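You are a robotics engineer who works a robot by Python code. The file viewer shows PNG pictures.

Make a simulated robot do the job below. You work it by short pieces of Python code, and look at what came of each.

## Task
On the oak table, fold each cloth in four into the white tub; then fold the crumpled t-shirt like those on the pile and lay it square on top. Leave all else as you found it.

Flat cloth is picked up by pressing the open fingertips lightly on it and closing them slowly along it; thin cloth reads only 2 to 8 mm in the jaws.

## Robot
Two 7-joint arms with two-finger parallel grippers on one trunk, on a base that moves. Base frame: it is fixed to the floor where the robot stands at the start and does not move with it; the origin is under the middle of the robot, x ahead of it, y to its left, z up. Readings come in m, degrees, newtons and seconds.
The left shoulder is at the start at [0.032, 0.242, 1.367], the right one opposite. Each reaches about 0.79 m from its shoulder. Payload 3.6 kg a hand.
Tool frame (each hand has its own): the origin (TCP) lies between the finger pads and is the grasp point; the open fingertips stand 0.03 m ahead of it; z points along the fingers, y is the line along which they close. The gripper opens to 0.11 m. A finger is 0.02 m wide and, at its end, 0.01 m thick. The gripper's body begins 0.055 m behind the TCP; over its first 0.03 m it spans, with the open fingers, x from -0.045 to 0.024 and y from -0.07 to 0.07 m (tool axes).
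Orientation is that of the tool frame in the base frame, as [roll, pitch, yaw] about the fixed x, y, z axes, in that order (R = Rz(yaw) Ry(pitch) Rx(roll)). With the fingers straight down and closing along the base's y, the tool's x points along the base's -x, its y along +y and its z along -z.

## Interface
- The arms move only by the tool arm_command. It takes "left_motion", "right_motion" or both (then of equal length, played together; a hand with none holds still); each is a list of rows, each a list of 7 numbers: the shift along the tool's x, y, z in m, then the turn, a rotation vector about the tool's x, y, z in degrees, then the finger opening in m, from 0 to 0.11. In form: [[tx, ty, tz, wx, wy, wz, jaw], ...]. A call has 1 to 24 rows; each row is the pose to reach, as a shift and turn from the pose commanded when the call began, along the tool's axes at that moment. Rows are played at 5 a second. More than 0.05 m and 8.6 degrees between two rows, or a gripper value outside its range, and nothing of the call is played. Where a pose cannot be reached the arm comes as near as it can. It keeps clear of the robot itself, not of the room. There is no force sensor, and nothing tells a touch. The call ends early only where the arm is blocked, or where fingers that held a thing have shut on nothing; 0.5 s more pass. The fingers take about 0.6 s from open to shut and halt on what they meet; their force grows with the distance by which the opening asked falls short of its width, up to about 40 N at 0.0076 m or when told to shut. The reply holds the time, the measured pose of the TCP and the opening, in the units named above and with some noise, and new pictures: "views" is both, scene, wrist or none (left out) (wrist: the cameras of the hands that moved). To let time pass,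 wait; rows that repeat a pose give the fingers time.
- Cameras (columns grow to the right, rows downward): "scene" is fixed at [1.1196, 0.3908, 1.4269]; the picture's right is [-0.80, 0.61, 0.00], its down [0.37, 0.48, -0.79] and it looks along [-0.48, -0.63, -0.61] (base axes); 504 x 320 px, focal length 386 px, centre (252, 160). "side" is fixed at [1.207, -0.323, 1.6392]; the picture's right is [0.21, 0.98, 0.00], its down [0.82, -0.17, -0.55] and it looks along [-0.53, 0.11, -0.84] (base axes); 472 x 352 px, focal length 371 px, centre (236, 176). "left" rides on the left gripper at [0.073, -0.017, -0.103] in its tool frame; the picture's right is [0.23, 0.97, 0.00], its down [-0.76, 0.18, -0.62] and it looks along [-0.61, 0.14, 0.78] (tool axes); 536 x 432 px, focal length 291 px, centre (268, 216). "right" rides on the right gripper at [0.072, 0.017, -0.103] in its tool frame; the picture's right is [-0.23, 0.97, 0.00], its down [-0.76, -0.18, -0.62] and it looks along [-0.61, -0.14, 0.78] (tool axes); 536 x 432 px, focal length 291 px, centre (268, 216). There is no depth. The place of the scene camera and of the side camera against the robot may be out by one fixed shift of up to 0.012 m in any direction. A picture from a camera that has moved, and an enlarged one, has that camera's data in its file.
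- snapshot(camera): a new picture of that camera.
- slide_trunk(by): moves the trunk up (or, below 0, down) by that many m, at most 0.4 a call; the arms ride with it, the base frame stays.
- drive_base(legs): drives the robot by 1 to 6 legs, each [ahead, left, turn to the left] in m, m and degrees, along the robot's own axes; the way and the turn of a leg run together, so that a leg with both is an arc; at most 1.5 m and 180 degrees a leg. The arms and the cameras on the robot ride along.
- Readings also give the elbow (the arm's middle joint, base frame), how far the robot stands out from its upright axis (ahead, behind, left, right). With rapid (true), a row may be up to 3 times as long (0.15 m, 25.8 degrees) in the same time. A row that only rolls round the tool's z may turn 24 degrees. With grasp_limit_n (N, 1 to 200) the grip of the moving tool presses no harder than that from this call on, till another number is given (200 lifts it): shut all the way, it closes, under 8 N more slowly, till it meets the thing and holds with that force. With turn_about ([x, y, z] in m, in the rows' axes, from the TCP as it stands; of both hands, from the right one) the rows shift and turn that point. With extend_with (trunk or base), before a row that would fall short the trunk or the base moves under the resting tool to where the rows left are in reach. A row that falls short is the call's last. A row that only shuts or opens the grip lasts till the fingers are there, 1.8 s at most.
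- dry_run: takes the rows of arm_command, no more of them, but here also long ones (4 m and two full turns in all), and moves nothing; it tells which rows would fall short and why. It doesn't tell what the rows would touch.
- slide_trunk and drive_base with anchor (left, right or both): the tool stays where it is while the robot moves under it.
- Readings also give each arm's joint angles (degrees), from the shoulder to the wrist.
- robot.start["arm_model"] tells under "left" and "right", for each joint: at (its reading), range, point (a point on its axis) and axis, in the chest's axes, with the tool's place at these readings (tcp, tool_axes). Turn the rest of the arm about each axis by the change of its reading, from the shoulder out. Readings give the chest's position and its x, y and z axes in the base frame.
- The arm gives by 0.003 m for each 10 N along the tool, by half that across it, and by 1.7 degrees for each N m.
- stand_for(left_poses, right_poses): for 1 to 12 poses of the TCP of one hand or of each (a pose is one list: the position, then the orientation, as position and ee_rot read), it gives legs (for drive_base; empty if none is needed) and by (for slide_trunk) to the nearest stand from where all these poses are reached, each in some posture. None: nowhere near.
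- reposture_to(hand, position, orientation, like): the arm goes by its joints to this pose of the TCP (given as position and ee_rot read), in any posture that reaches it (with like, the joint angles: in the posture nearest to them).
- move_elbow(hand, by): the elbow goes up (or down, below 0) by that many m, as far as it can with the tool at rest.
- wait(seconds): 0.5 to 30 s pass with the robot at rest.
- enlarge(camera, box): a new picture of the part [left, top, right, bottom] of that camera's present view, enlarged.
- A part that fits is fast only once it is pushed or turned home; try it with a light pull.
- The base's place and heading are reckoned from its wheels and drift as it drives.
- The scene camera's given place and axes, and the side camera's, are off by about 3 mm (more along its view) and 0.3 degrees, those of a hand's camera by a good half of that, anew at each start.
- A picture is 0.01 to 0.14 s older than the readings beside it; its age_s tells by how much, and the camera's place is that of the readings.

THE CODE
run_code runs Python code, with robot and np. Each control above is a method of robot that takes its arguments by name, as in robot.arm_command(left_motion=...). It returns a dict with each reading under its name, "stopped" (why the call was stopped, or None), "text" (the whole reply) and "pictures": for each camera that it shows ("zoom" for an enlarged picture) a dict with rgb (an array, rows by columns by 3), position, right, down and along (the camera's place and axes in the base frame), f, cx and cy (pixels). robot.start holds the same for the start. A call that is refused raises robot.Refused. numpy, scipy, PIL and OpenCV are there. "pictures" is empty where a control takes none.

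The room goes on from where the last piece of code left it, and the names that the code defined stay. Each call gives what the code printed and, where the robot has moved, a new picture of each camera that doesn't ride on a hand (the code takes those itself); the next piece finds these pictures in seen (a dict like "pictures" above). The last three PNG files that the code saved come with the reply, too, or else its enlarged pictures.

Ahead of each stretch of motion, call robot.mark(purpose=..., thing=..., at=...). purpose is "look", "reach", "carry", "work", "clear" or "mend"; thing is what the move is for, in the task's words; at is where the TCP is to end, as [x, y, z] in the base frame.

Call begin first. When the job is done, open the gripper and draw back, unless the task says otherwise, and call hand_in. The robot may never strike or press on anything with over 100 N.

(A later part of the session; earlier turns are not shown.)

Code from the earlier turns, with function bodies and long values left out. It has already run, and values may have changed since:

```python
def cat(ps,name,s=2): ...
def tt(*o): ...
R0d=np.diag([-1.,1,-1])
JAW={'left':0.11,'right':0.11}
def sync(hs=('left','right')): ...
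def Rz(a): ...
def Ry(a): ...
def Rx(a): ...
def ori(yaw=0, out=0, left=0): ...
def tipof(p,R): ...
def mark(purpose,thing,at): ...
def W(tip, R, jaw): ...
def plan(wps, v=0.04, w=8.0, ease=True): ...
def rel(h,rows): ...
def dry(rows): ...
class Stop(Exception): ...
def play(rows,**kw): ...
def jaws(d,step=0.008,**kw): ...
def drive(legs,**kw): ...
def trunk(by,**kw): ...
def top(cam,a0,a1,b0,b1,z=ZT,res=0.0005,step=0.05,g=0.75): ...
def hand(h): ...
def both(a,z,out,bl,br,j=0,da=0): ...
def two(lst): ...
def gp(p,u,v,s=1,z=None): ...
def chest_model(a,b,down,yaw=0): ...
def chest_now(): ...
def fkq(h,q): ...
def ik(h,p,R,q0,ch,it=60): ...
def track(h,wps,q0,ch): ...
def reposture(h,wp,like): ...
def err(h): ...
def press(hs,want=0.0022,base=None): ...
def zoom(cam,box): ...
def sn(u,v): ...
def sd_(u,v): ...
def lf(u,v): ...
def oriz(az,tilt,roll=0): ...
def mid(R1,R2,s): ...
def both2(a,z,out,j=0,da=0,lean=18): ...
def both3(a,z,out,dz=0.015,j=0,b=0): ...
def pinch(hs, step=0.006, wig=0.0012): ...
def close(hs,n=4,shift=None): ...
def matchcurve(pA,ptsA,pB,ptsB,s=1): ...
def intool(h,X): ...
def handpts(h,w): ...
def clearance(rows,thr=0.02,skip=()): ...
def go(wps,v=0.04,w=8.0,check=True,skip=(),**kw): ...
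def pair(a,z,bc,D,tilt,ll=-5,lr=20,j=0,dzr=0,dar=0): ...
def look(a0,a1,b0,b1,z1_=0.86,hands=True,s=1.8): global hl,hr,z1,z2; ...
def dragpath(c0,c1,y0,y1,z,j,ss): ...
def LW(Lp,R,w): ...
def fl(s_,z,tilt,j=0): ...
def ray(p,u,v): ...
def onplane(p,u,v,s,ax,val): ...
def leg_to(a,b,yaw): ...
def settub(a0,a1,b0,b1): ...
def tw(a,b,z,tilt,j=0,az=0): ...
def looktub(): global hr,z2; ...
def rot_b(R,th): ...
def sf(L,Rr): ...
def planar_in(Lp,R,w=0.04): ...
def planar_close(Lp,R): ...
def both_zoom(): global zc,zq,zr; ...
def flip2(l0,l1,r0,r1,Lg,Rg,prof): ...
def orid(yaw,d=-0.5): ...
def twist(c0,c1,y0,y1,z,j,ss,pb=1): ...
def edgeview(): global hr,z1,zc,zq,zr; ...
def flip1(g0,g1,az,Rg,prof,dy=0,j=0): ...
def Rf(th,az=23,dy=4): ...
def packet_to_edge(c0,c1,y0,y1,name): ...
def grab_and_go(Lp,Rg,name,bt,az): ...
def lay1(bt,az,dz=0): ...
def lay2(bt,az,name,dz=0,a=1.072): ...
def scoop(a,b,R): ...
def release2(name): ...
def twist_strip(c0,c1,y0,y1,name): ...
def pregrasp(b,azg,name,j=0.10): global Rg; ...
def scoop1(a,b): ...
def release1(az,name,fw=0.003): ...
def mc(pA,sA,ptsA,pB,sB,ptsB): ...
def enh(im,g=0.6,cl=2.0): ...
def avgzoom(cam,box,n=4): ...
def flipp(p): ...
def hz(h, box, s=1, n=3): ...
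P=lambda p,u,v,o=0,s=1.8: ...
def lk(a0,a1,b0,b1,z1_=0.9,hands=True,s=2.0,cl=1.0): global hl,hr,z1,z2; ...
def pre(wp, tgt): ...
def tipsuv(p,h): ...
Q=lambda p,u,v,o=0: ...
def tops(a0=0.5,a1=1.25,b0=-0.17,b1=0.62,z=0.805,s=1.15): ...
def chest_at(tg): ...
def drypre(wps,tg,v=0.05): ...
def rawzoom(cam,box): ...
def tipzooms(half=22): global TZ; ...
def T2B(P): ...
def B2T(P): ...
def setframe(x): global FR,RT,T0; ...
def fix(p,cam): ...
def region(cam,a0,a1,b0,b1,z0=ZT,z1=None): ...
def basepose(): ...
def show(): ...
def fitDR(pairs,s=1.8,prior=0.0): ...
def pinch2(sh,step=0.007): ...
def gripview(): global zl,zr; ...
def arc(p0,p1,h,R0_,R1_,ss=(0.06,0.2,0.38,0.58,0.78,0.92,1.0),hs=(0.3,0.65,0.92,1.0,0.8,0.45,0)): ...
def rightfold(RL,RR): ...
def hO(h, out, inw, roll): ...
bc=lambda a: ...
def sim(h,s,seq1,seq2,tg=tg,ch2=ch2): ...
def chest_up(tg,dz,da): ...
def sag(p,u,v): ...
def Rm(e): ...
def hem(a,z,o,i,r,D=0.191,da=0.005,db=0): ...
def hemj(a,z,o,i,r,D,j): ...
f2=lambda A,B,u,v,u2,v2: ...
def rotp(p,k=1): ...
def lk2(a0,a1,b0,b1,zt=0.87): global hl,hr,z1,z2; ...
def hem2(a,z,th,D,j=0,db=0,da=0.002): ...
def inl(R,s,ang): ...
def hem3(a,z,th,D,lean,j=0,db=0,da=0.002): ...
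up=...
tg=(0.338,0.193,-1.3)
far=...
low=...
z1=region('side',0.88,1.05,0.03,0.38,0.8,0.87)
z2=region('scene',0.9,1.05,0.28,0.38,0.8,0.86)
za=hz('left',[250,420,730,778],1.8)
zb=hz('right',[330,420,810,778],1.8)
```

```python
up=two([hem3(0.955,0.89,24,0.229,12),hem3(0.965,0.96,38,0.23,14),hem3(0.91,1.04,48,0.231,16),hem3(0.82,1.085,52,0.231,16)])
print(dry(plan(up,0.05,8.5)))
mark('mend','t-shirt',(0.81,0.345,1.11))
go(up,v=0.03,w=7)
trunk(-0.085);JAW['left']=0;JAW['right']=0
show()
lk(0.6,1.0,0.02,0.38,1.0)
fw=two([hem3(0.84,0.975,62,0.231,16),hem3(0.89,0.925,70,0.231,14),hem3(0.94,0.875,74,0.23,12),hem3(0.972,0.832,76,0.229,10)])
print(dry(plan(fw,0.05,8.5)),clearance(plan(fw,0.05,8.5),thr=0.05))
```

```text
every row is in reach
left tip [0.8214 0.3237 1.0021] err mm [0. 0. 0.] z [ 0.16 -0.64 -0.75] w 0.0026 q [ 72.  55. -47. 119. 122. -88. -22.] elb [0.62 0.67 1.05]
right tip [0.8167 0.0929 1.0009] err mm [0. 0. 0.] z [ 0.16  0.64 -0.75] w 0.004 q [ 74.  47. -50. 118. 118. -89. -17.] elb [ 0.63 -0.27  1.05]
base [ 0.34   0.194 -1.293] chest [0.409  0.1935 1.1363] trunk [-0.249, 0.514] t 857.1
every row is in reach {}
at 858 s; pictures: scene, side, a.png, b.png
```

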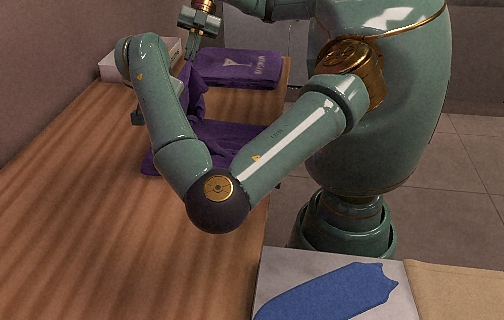

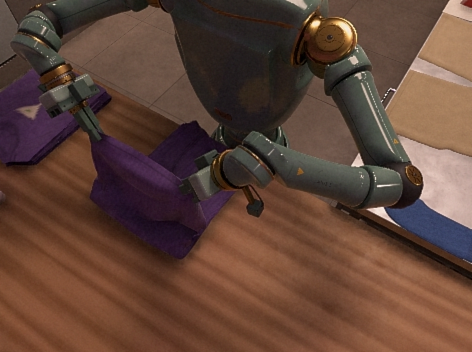

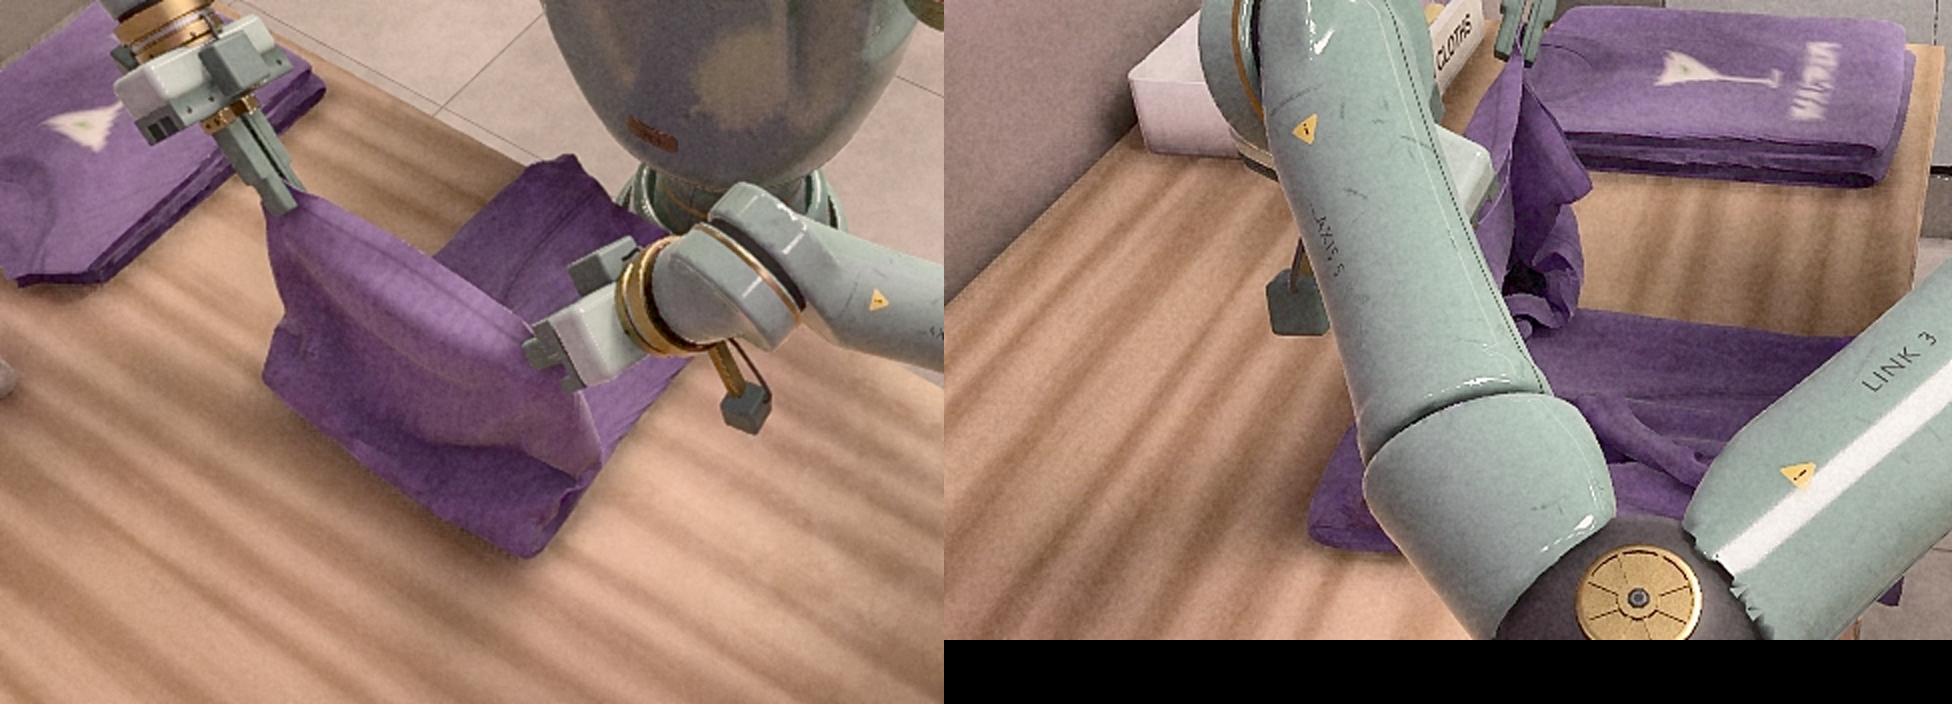

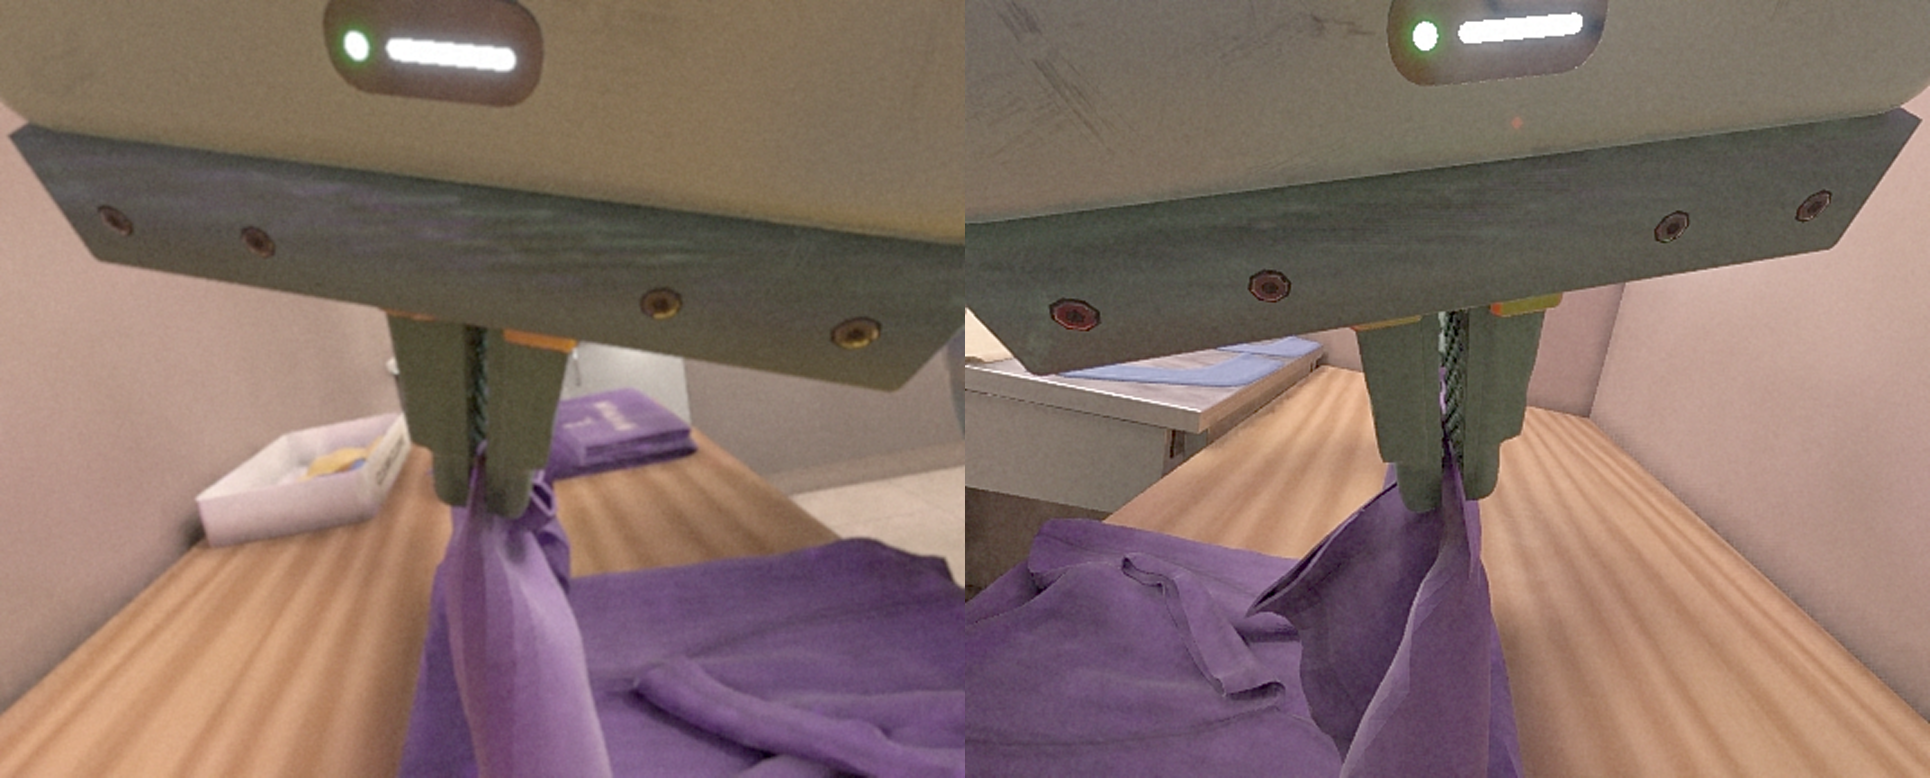

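```python
mark('mend','t-shirt',(0.98,0.34,0.857))
go(fw,v=0.025,w=7)
show()
lk(0.75,1.05,0.02,0.38,0.9)
tops(0.5,1.1,-0.0,0.45,z=0.83,s=1.5)
```

```text
left tip [0.9747 0.3189 0.831 ] err mm [ 0.7  0.5 -1. ] z [-0.15 -0.56 -0.81] w 0.0026 q [  80.   17.  -57.   38.  127. -106.  -49.] elb [0.72 0.5  1.03]
right tip [0.9715 0.0889 0.8316] err mm [ 1.4 -0.7 -0.4] z [-0.14  0.57 -0.81] w 0.004 q [  81.   12.  -58.   35.  125. -105.  -50.] elb [ 0.72 -0.09  1.04]
base [ 0.34   0.194 -1.293] chest [0.4096 0.1934 1.1362] trunk [-0.249, 0.514] t 860.8
at 861 s; pictures: scene, side, a.png, b.png, c.png
```

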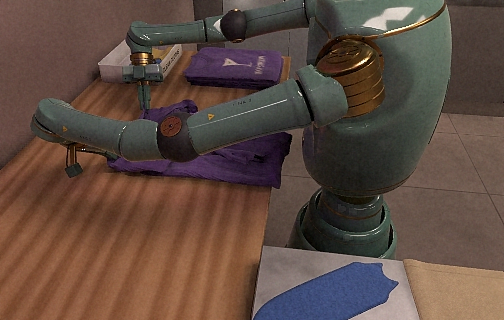

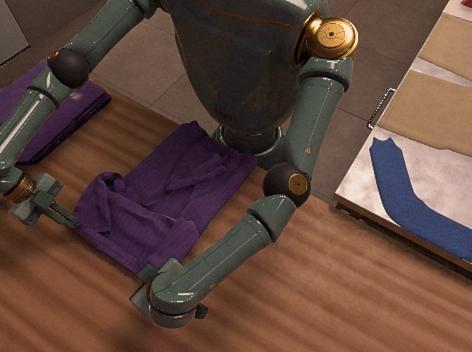

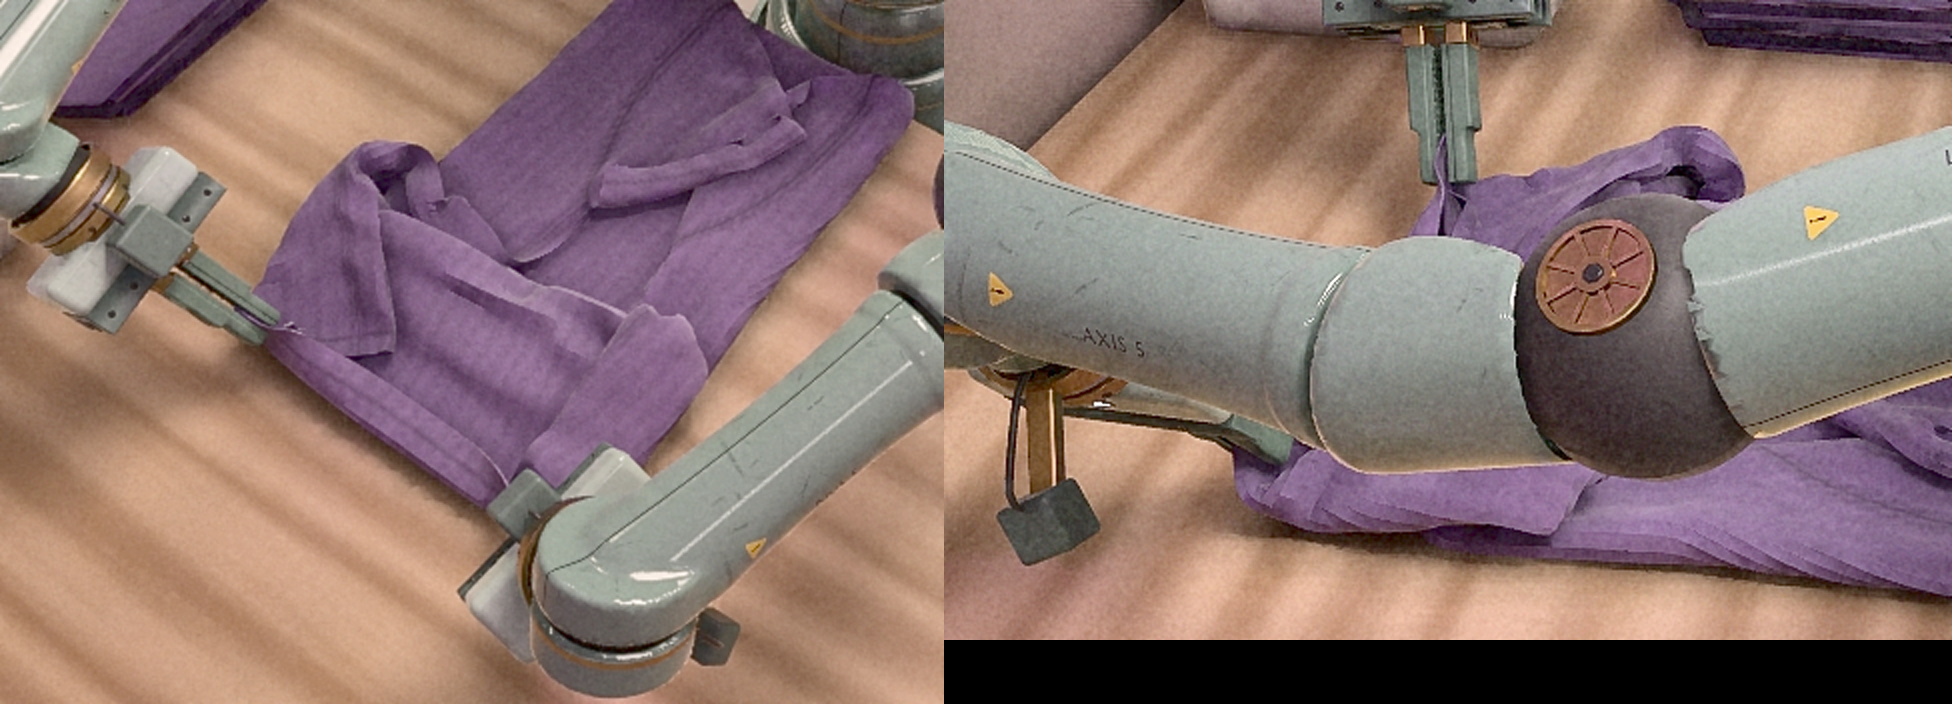

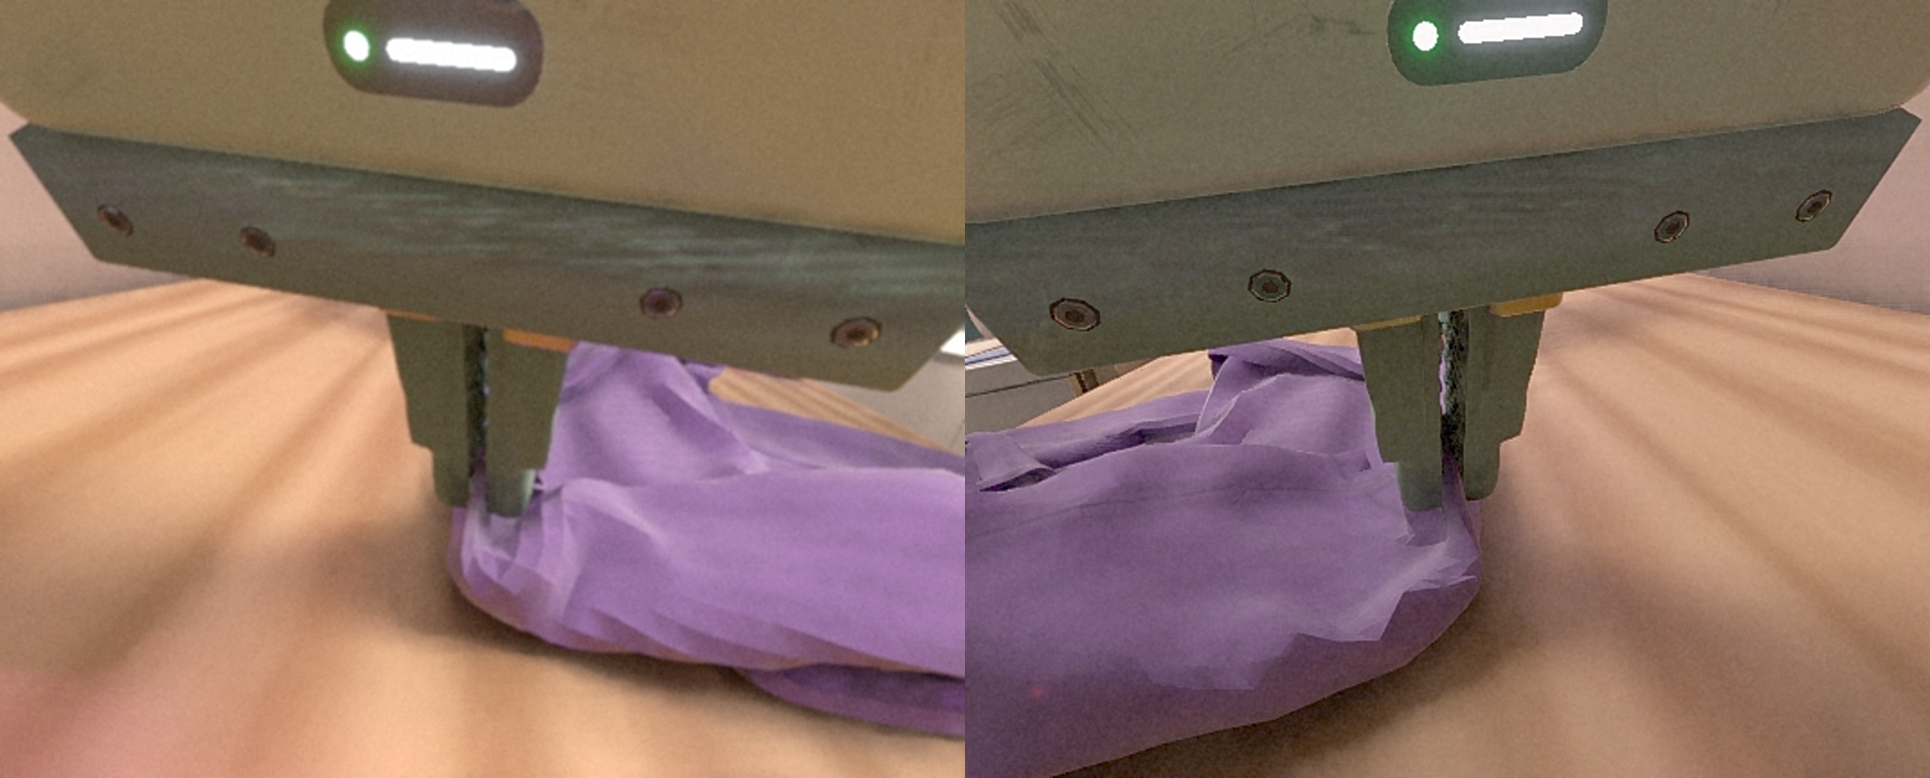

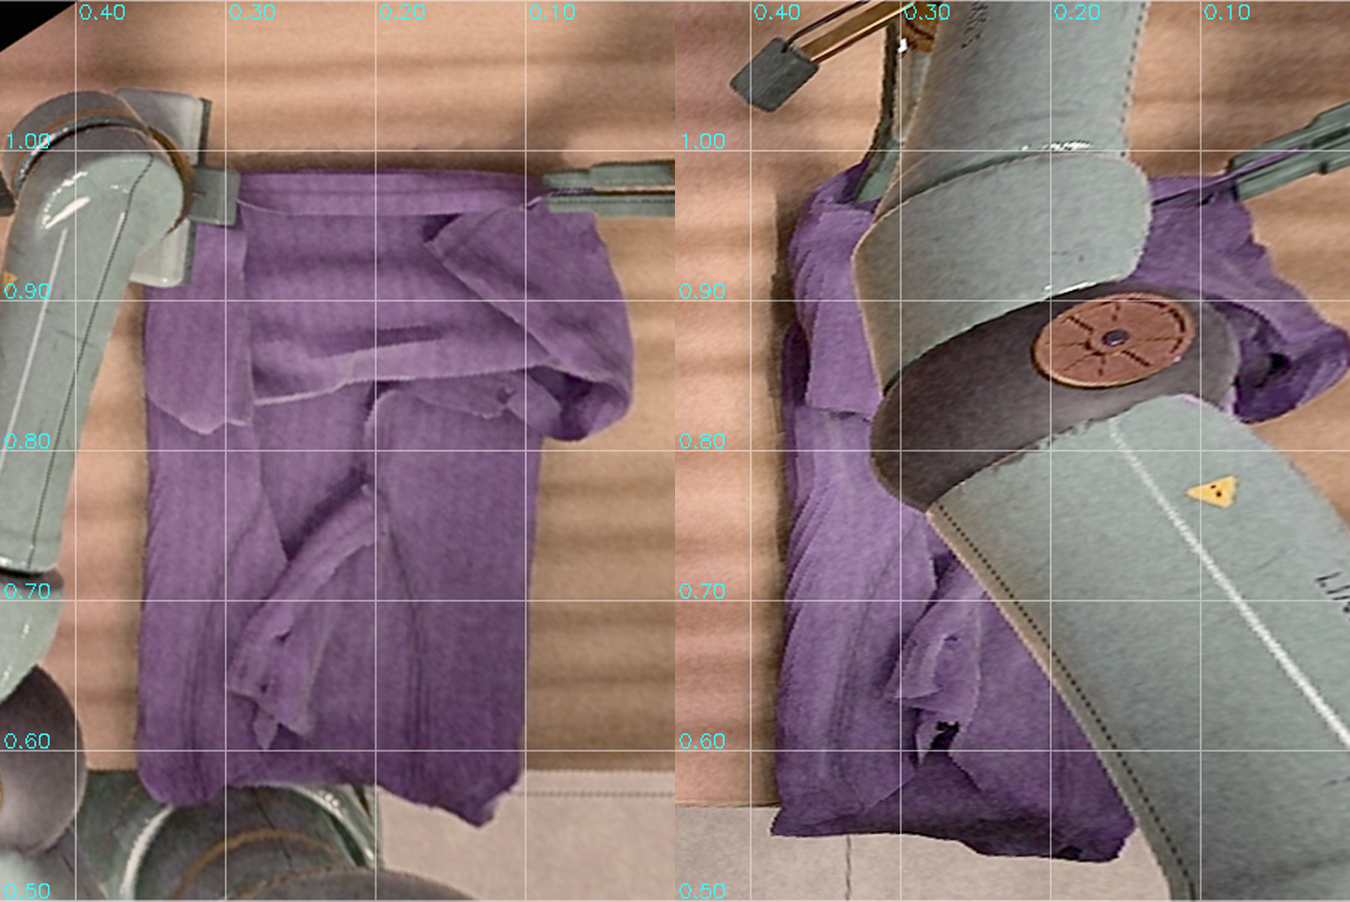

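```python
def hem3j(*a,**k): return hem3(*a,**k)
rel_=two([hem3(0.978,0.833,76,0.229,10,j=0.018),hem3(0.99,0.846,74,0.235,8,j=0.03),hem3(0.992,0.885,66,0.24,0,j=0.036)])
print(dry(plan(rel_,0.05,8.5)))
mark('clear','t-shirt',(0.99,0.335,0.91))
go(rel_,v=[0.01,0.01,0.025],w=6)
show()
lk(0.75,1.05,0.02,0.38,0.9)
tops(0.5,1.1,-0.0,0.45,z=0.815,s=1.5)
```

```text
every row is in reach
left tip [0.9954 0.3237 0.8834] err mm [ 1.3  0.3 -1.6] z [ 0.04 -0.41 -0.91] w 0.037 q [  84.   23.  -61.   57.  116. -102.  -39.] elb [0.72 0.53 1.06]
right tip [0.9917 0.0826 0.8845] err mm [ 1.6 -0.8 -0.5] z [ 0.03  0.42 -0.91] w 0.037 q [  85.   18.  -62.   53.  115. -101.  -39.] elb [ 0.72 -0.12  1.06]
base [ 0.34   0.194 -1.293] chest [0.4102 0.1937 1.1358] trunk [-0.249, 0.514] t 862.9
at 863 s; pictures: scene, side, a.png, b.png, c.png
```

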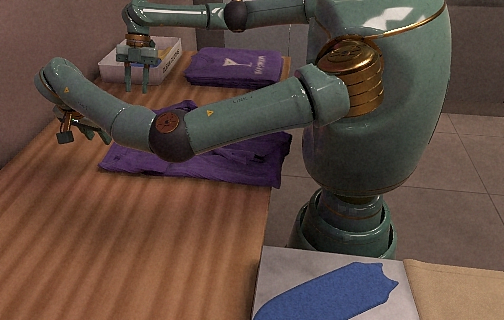

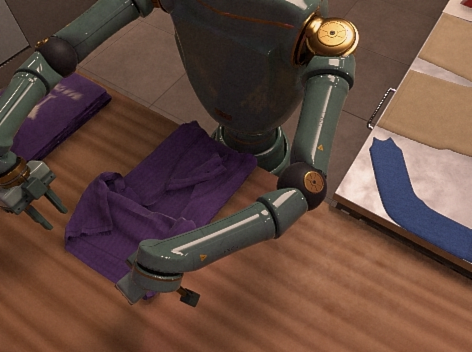

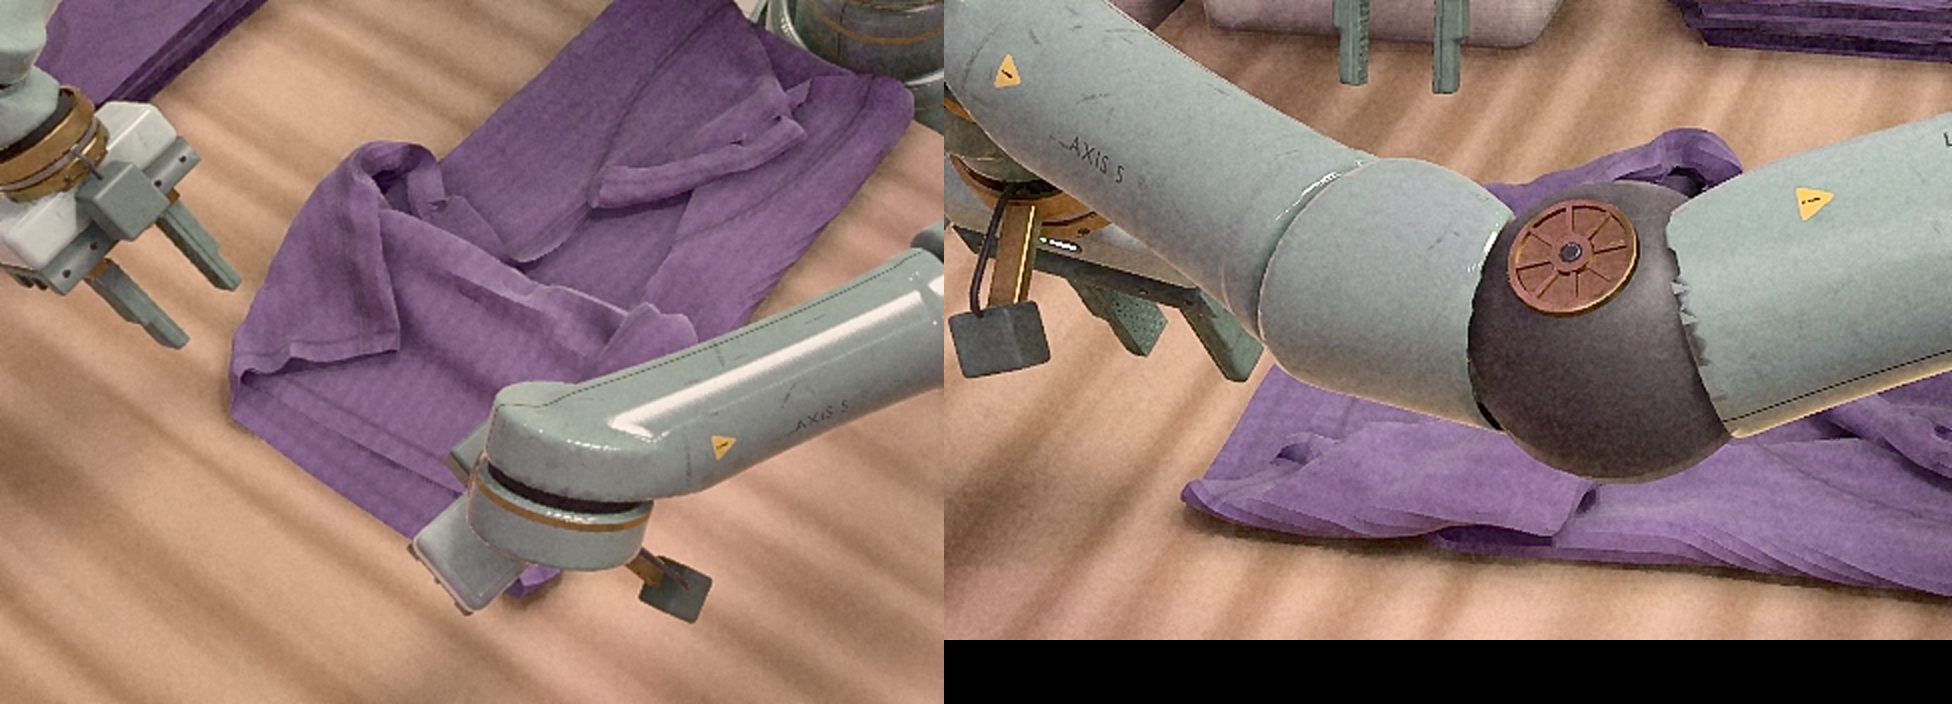

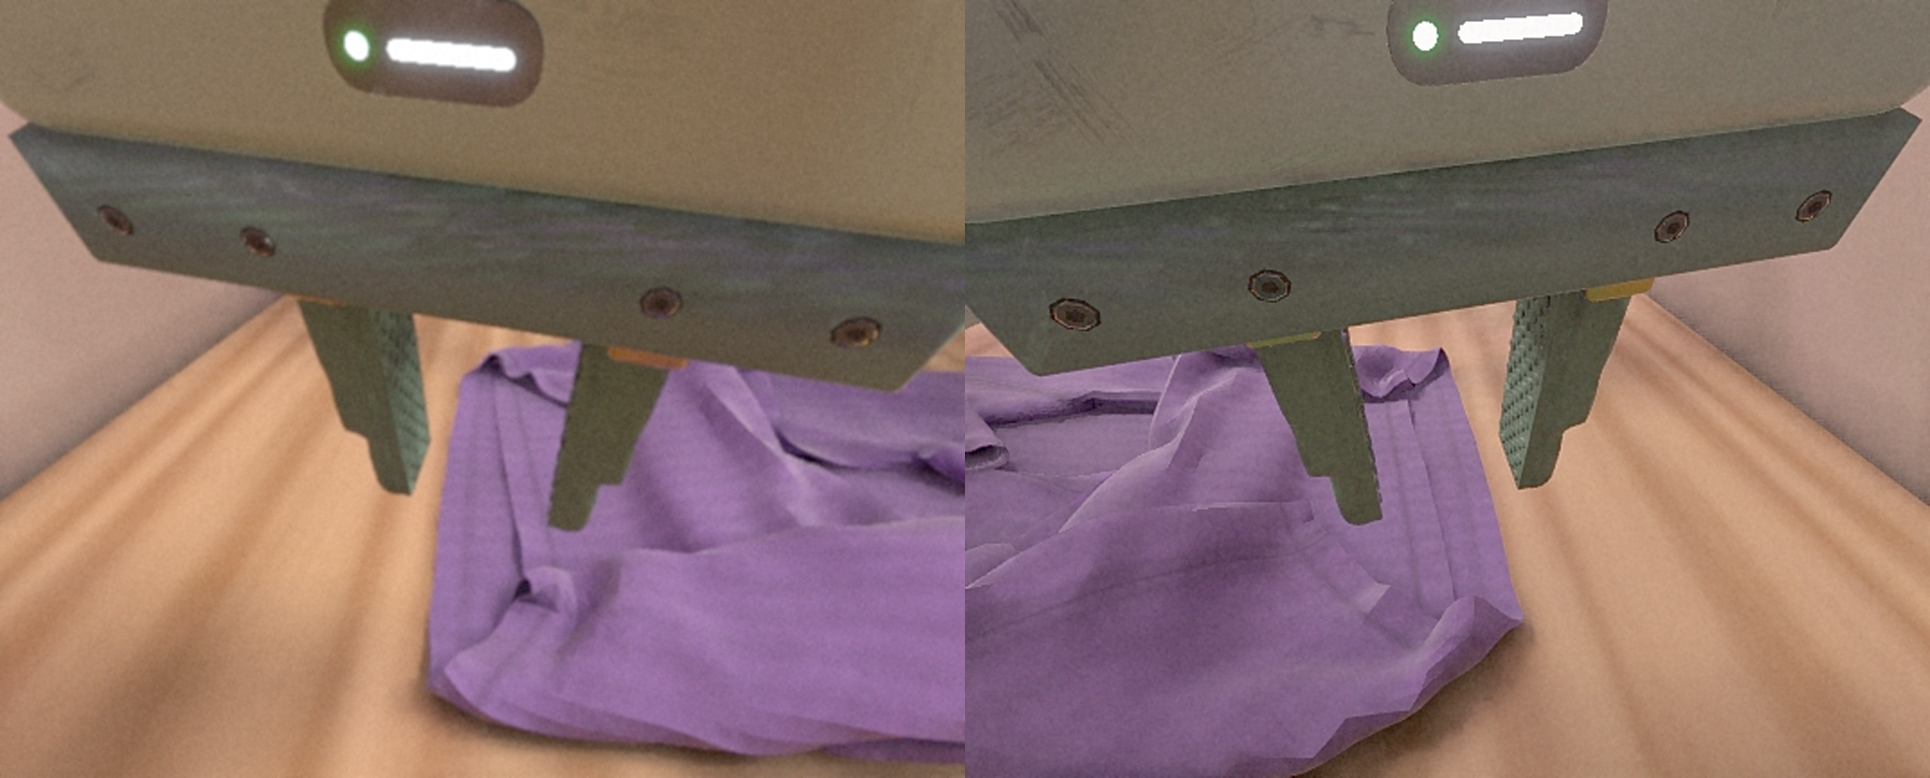

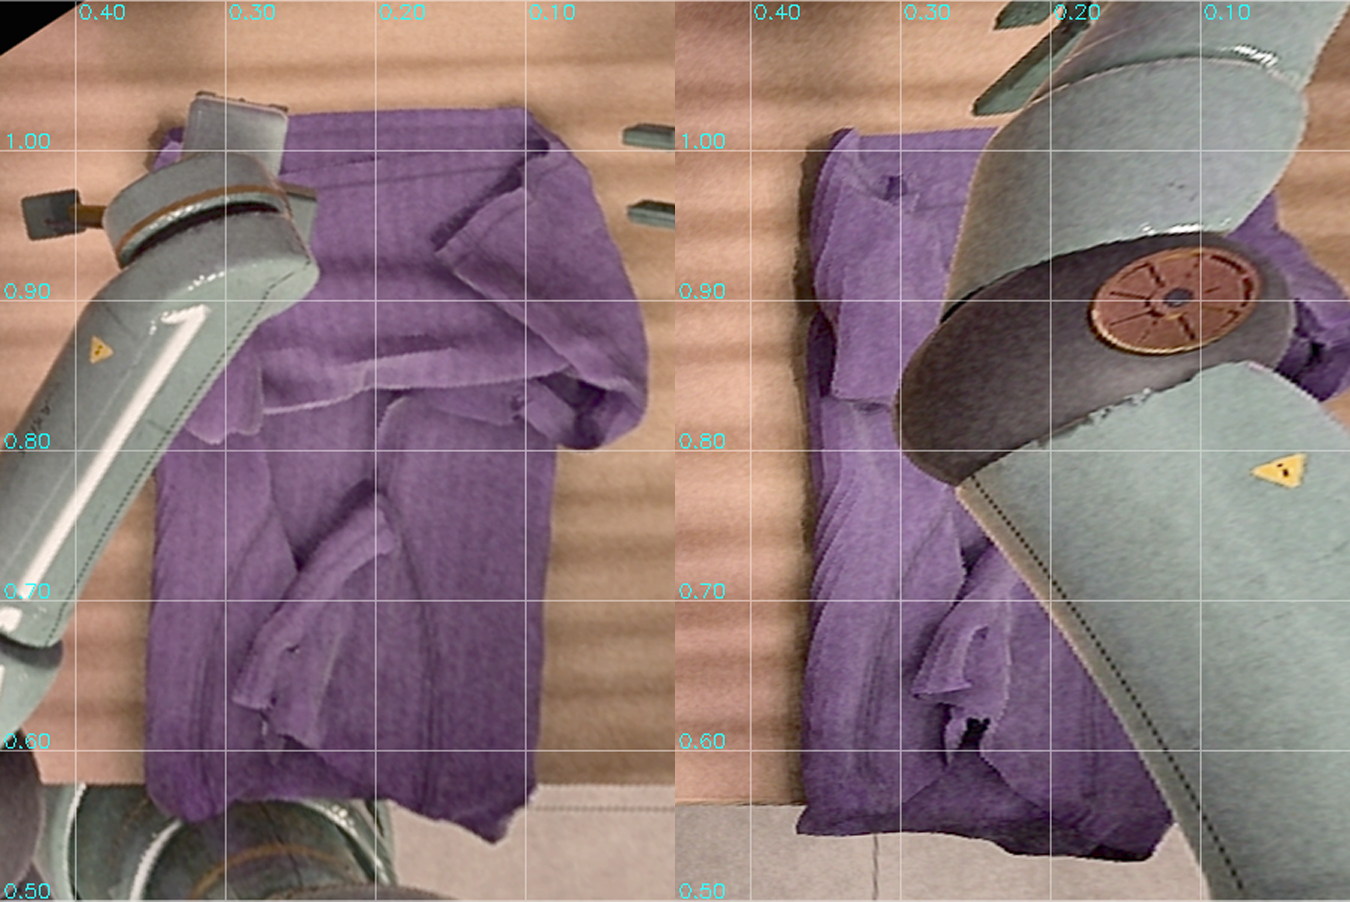

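```python
z1=region('side',0.88,1.04,0.05,0.24,0.8,0.85)
za=hz('right',[250,380,640,690],1.8);zb=hz('left',[380,480,720,750],1.8)
cat([enh(z1['rgb'],0.5,2.5),enh(za['rgb'],0.5,2.5)],'a.png',1.9)
z2=region('scene',0.9,1.03,0.26,0.35,0.8,0.84)
cat([enh(z2['rgb'],0.5,2.5),enh(zb['rgb'],0.55,2.5)],'b.png',1.85)
print(z1['rgb'].shape[1]*1.9,z2['rgb'].shape[1]*1.85)
```

```text
896.8 932.4000000000001
at 863 s; pictures: a.png, b.png
```

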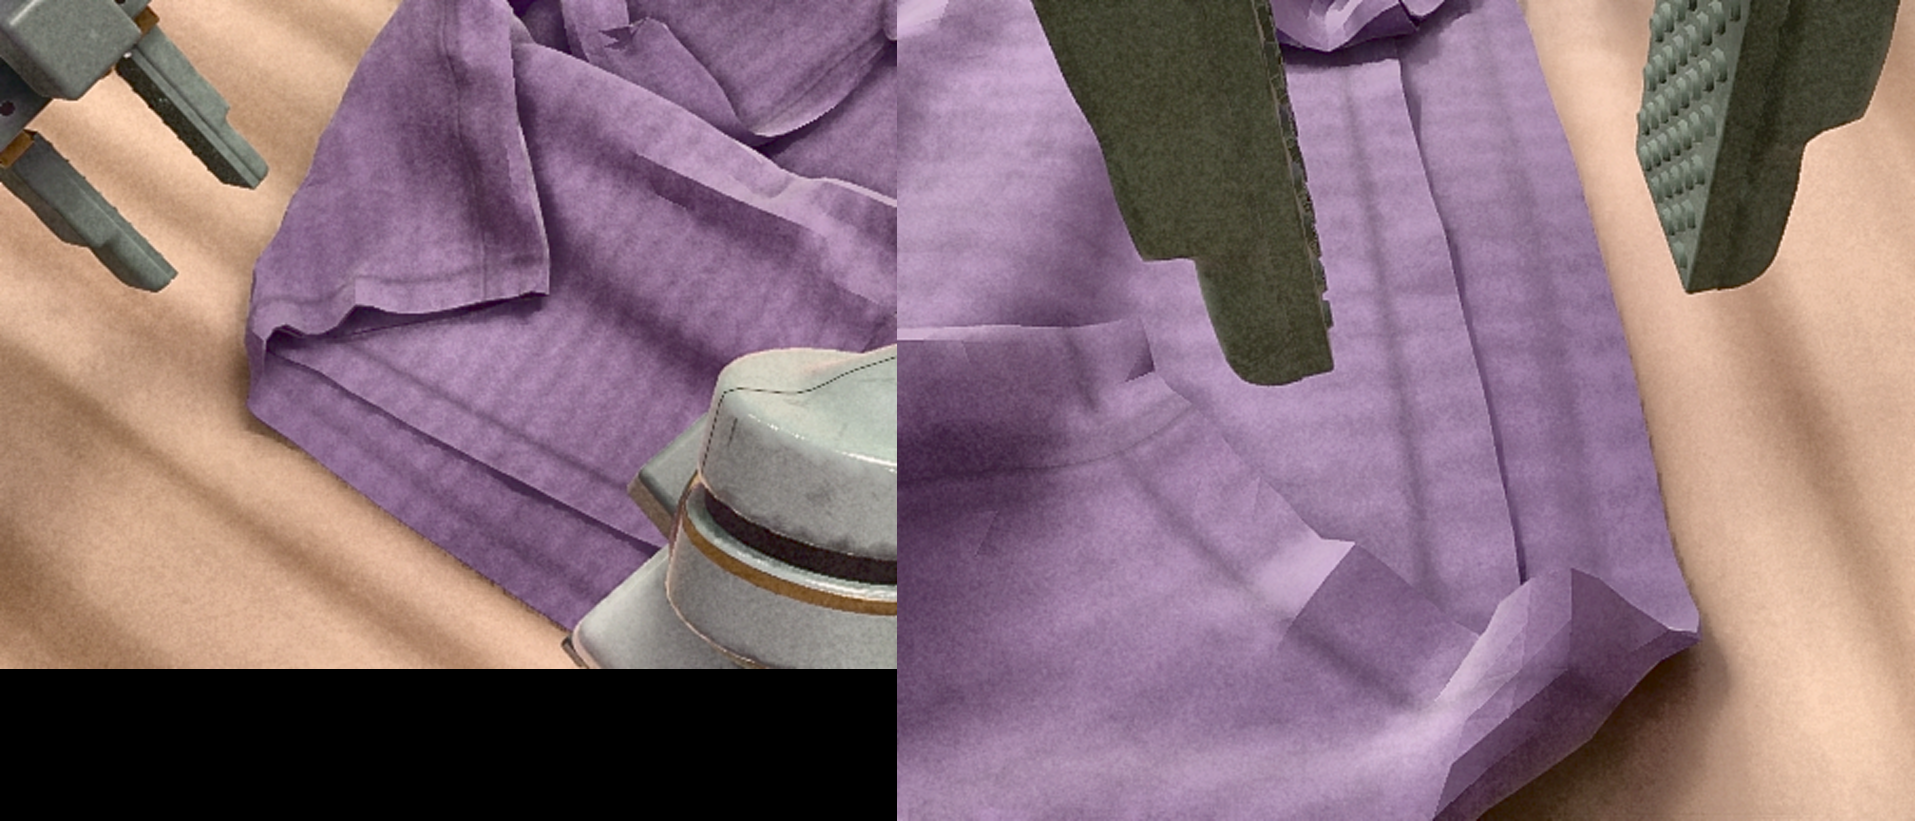

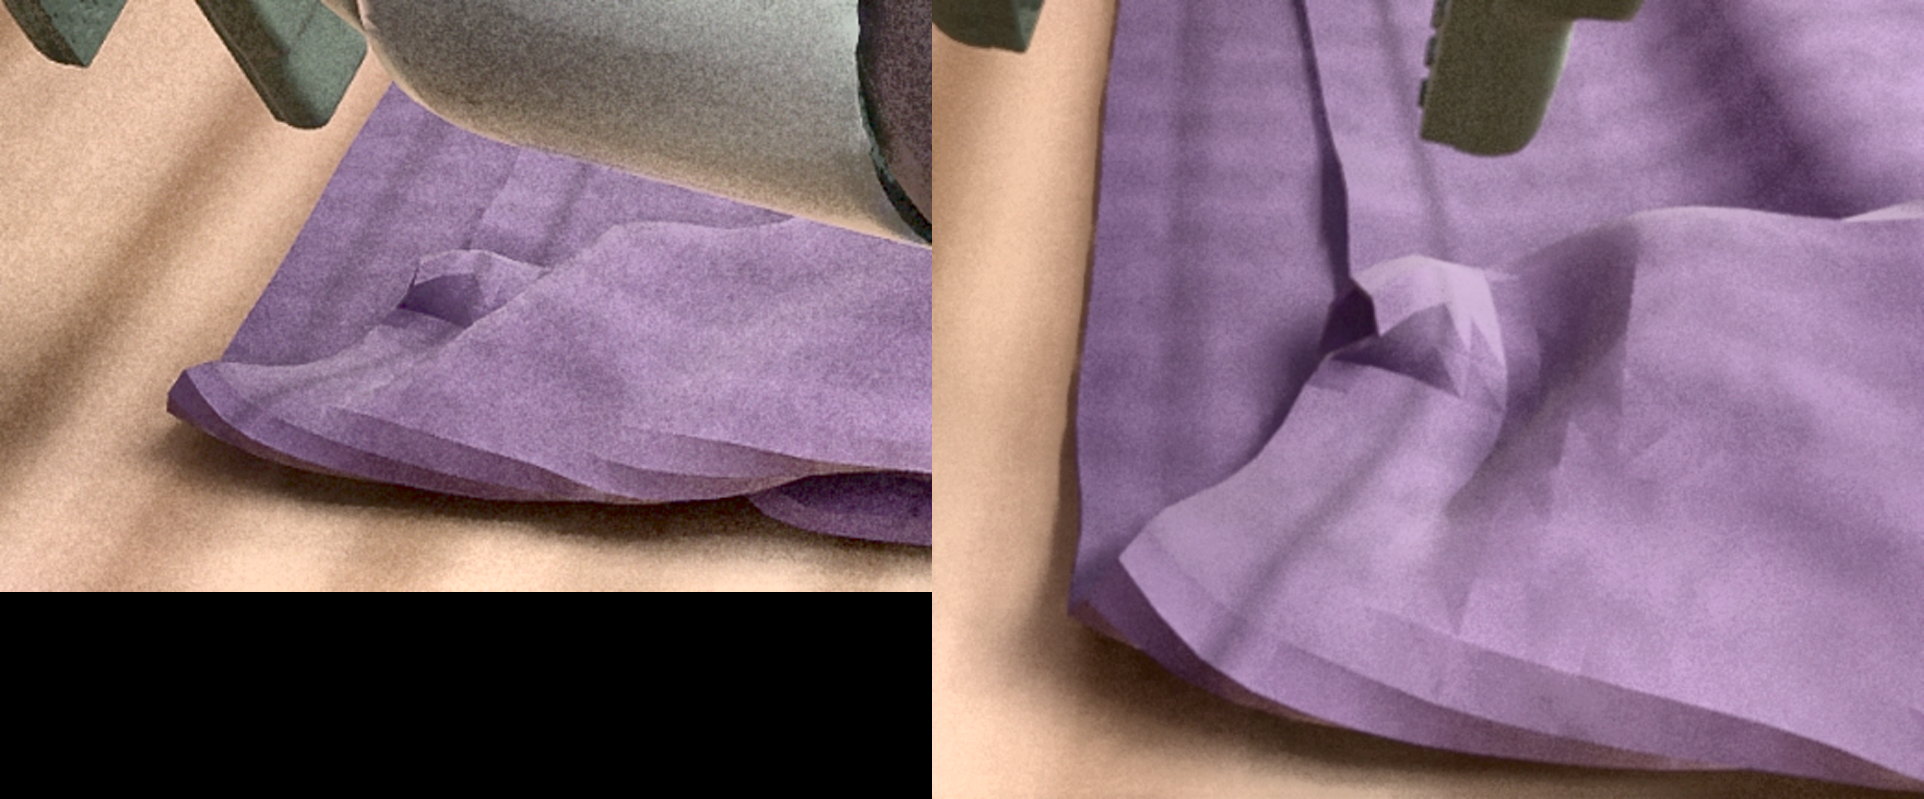

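```python
g1=lambda u,v,u2,v2:tt(P(z1,u,v,0,1.9),P(za,u2,v2,897,1.9))
print('R flap corner',g1(548,294,1143,319))
print('R flap hem bump',g1(356,307,1352,542))
print('R hem corner',g1(249,407,1698,635))
print('R roll top',g1(268,335,1570,570))
g2=lambda u,v,u2,v2:tt(P(z2,u,v,0,1.85),P(zb,u2,v2,932,1.85))
print('L bump',g2(415,262,1355,277),g2(475,250,1480,270),g2(400,306,1330,358))
print('L corner',g2(185,370,1120,555),g2(168,408,1070,605))
print('L inner edge',g2(615,226,1635,213))
for u,v in ((400,515),(560,615)): print('hem',np.round(gp(z1,u,v,1.9,0.803),3))
for u,v in ((400,425),(640,540)): print('back hem',np.round(gp(z1,u,v,1.9,0.808),3))
for u,v in ((1100,100),(1080,500)): print('hem hl',np.round(gp(zb,u-932,v,1.85,0.803),3))
for u,v in ((1530,20),(1660,500)): print('hem hr',np.round(gp(za,u-897,v,1.9,0.803),3))
for u,v in ((1400,60),(1520,570)): print('back hem hr',np.round(gp(za,u-897,v,1.9,0.808),3))
```

```text
R flap corner (array([0.9319, 0.1609, 0.8148]), array([0.0005, 0.0005]))
R flap hem bump (array([0.9741, 0.1047, 0.8171]), array([0.0027, 0.0027]))
R hem corner (array([1.0242, 0.0948, 0.8061]), array([0.0025, 0.0025]))
R roll top (array([1.003 , 0.0909, 0.8253]), array([0.0011, 0.0011]))
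L bump (array([0.981 , 0.3007, 0.8208]), array([0.0006, 0.0006])) (array([0.9656, 0.3049, 0.8278]), array([0.001, 0.001])) (array([0.9838, 0.3063, 0.8132]), array([0.0013, 0.0013]))
L corner (array([1.0057, 0.3452, 0.8264]), array([0.0003, 0.0003])) (array([1.0117, 0.3445, 0.8163]), array([0., 0.]))
L inner edge (array([0.9438, 0.2905, 0.8248]), array([0.0013, 0.0013]))
hem [1.025 0.171 0.803]
hem [1.021 0.246 0.803]
back hem [1.001 0.148 0.808]
back hem [0.985 0.253 0.808]
hem hl [1.023 0.248 0.803]
hem hl [1.015 0.322 0.803]
hem hr [1.014 0.304 0.803]
hem hr [1.021 0.124 0.803]
back hem hr [0.977 0.272 0.808]
back hem hr [0.996 0.107 0.808]
at 863 s; pictures: none, as the robot has not moved
```

```python
def vO(h,d,lean,out=0):
    s=1 if h=='right' else -1
    return Ry(-out)@Rz(d)@Rx(s*lean)@Rz(90*s)@R0d
PL=vO('left',-22,16);PR=vO('right',42,16)
ap={'left':[W((0.976,0.305,0.85),PL,0.036),W((0.973,0.302,0.812),PL,0.036)],'right':[W((0.945,0.135,0.86),PR,0.036),W((0.94,0.148,0.812),PR,0.036)]}
pull={'left':[W((0.99,0.293,0.822),vO('left',-12,20,5),0),W((1.016,0.279,0.818),vO('left',0,23,12),0)],'right':[W((0.975,0.168,0.828),vO('right',22,20,5),0),W((1.016,0.172,0.818),vO('right',0,23,12),0)]}
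rows=plan({h:ap[h]+pull[h] for h in ap},0.04,8.4);print(dry(rows),clearance(rows,skip=('table',),thr=0.03))
for o in (0,4,8):
    wp={'left':[W((1.005,0.283,0.803),vO('left',0,22,o),0.05)],'right':[W((1.008,0.168,0.803),vO('right',0,22,o),0.05)]}
    rows=plan(wp,0.04,8.4);print(o,dry(rows),clearance(rows,skip=('table',),thr=0.03))
```

```text
every row is in reach {}
0 right hand would fall short: row 3 (row 3: the arm is stretched; short by 0.018 m and 2.0 degrees; the last pose is in reach with the trunk moved by -0.1 m; with extend_with the robot looks for a place from which the rows are in reach) {}
4 every row is in reach {}
8 every row is in reach {}
at 863 s; pictures: scene, side
```

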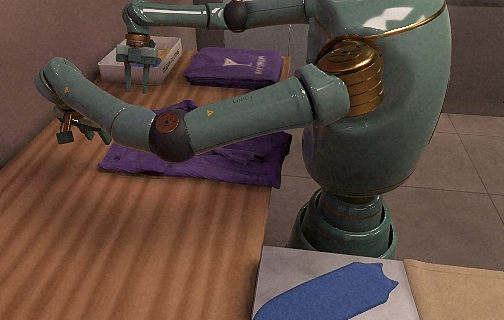

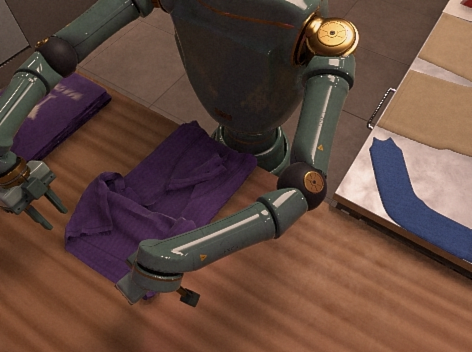

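```python
ap={'left':[W((0.976,0.305,0.85),PL,0.038),W((0.972,0.302,0.811),PL,0.038)],'right':[W((0.945,0.132,0.86),PR,0.036),W((0.936,0.144,0.8105),PR,0.036)]}
mark('mend','t-shirt',(0.94,0.138,0.84))
go(ap,v=[0.03,0.014],w=8.4,skip=('table',))
show()
lk(0.88,1.04,0.08,0.35,0.85)
```

```text
left tip [0.9731 0.3026 0.8099] err mm [ 1.   0.7 -1.1] z [-0.1  -0.26 -0.96] w 0.037 q [  81.   13.  -65.   45.  112. -106.  -50.] elb [0.73 0.47 1.04]
right tip [0.9373 0.144  0.8099] err mm [ 1.3 -0.2 -0.6] z [-0.18  0.21 -0.96] w 0.037 q [  82.    2.  -66.   41.  113. -112.  -62.] elb [ 0.72 -0.04  1.04]
base [ 0.34   0.194 -1.293] chest [0.41   0.1936 1.1358] trunk [-0.249, 0.514] t 865.1
at 865 s; pictures: scene, side, a.png, b.png
```

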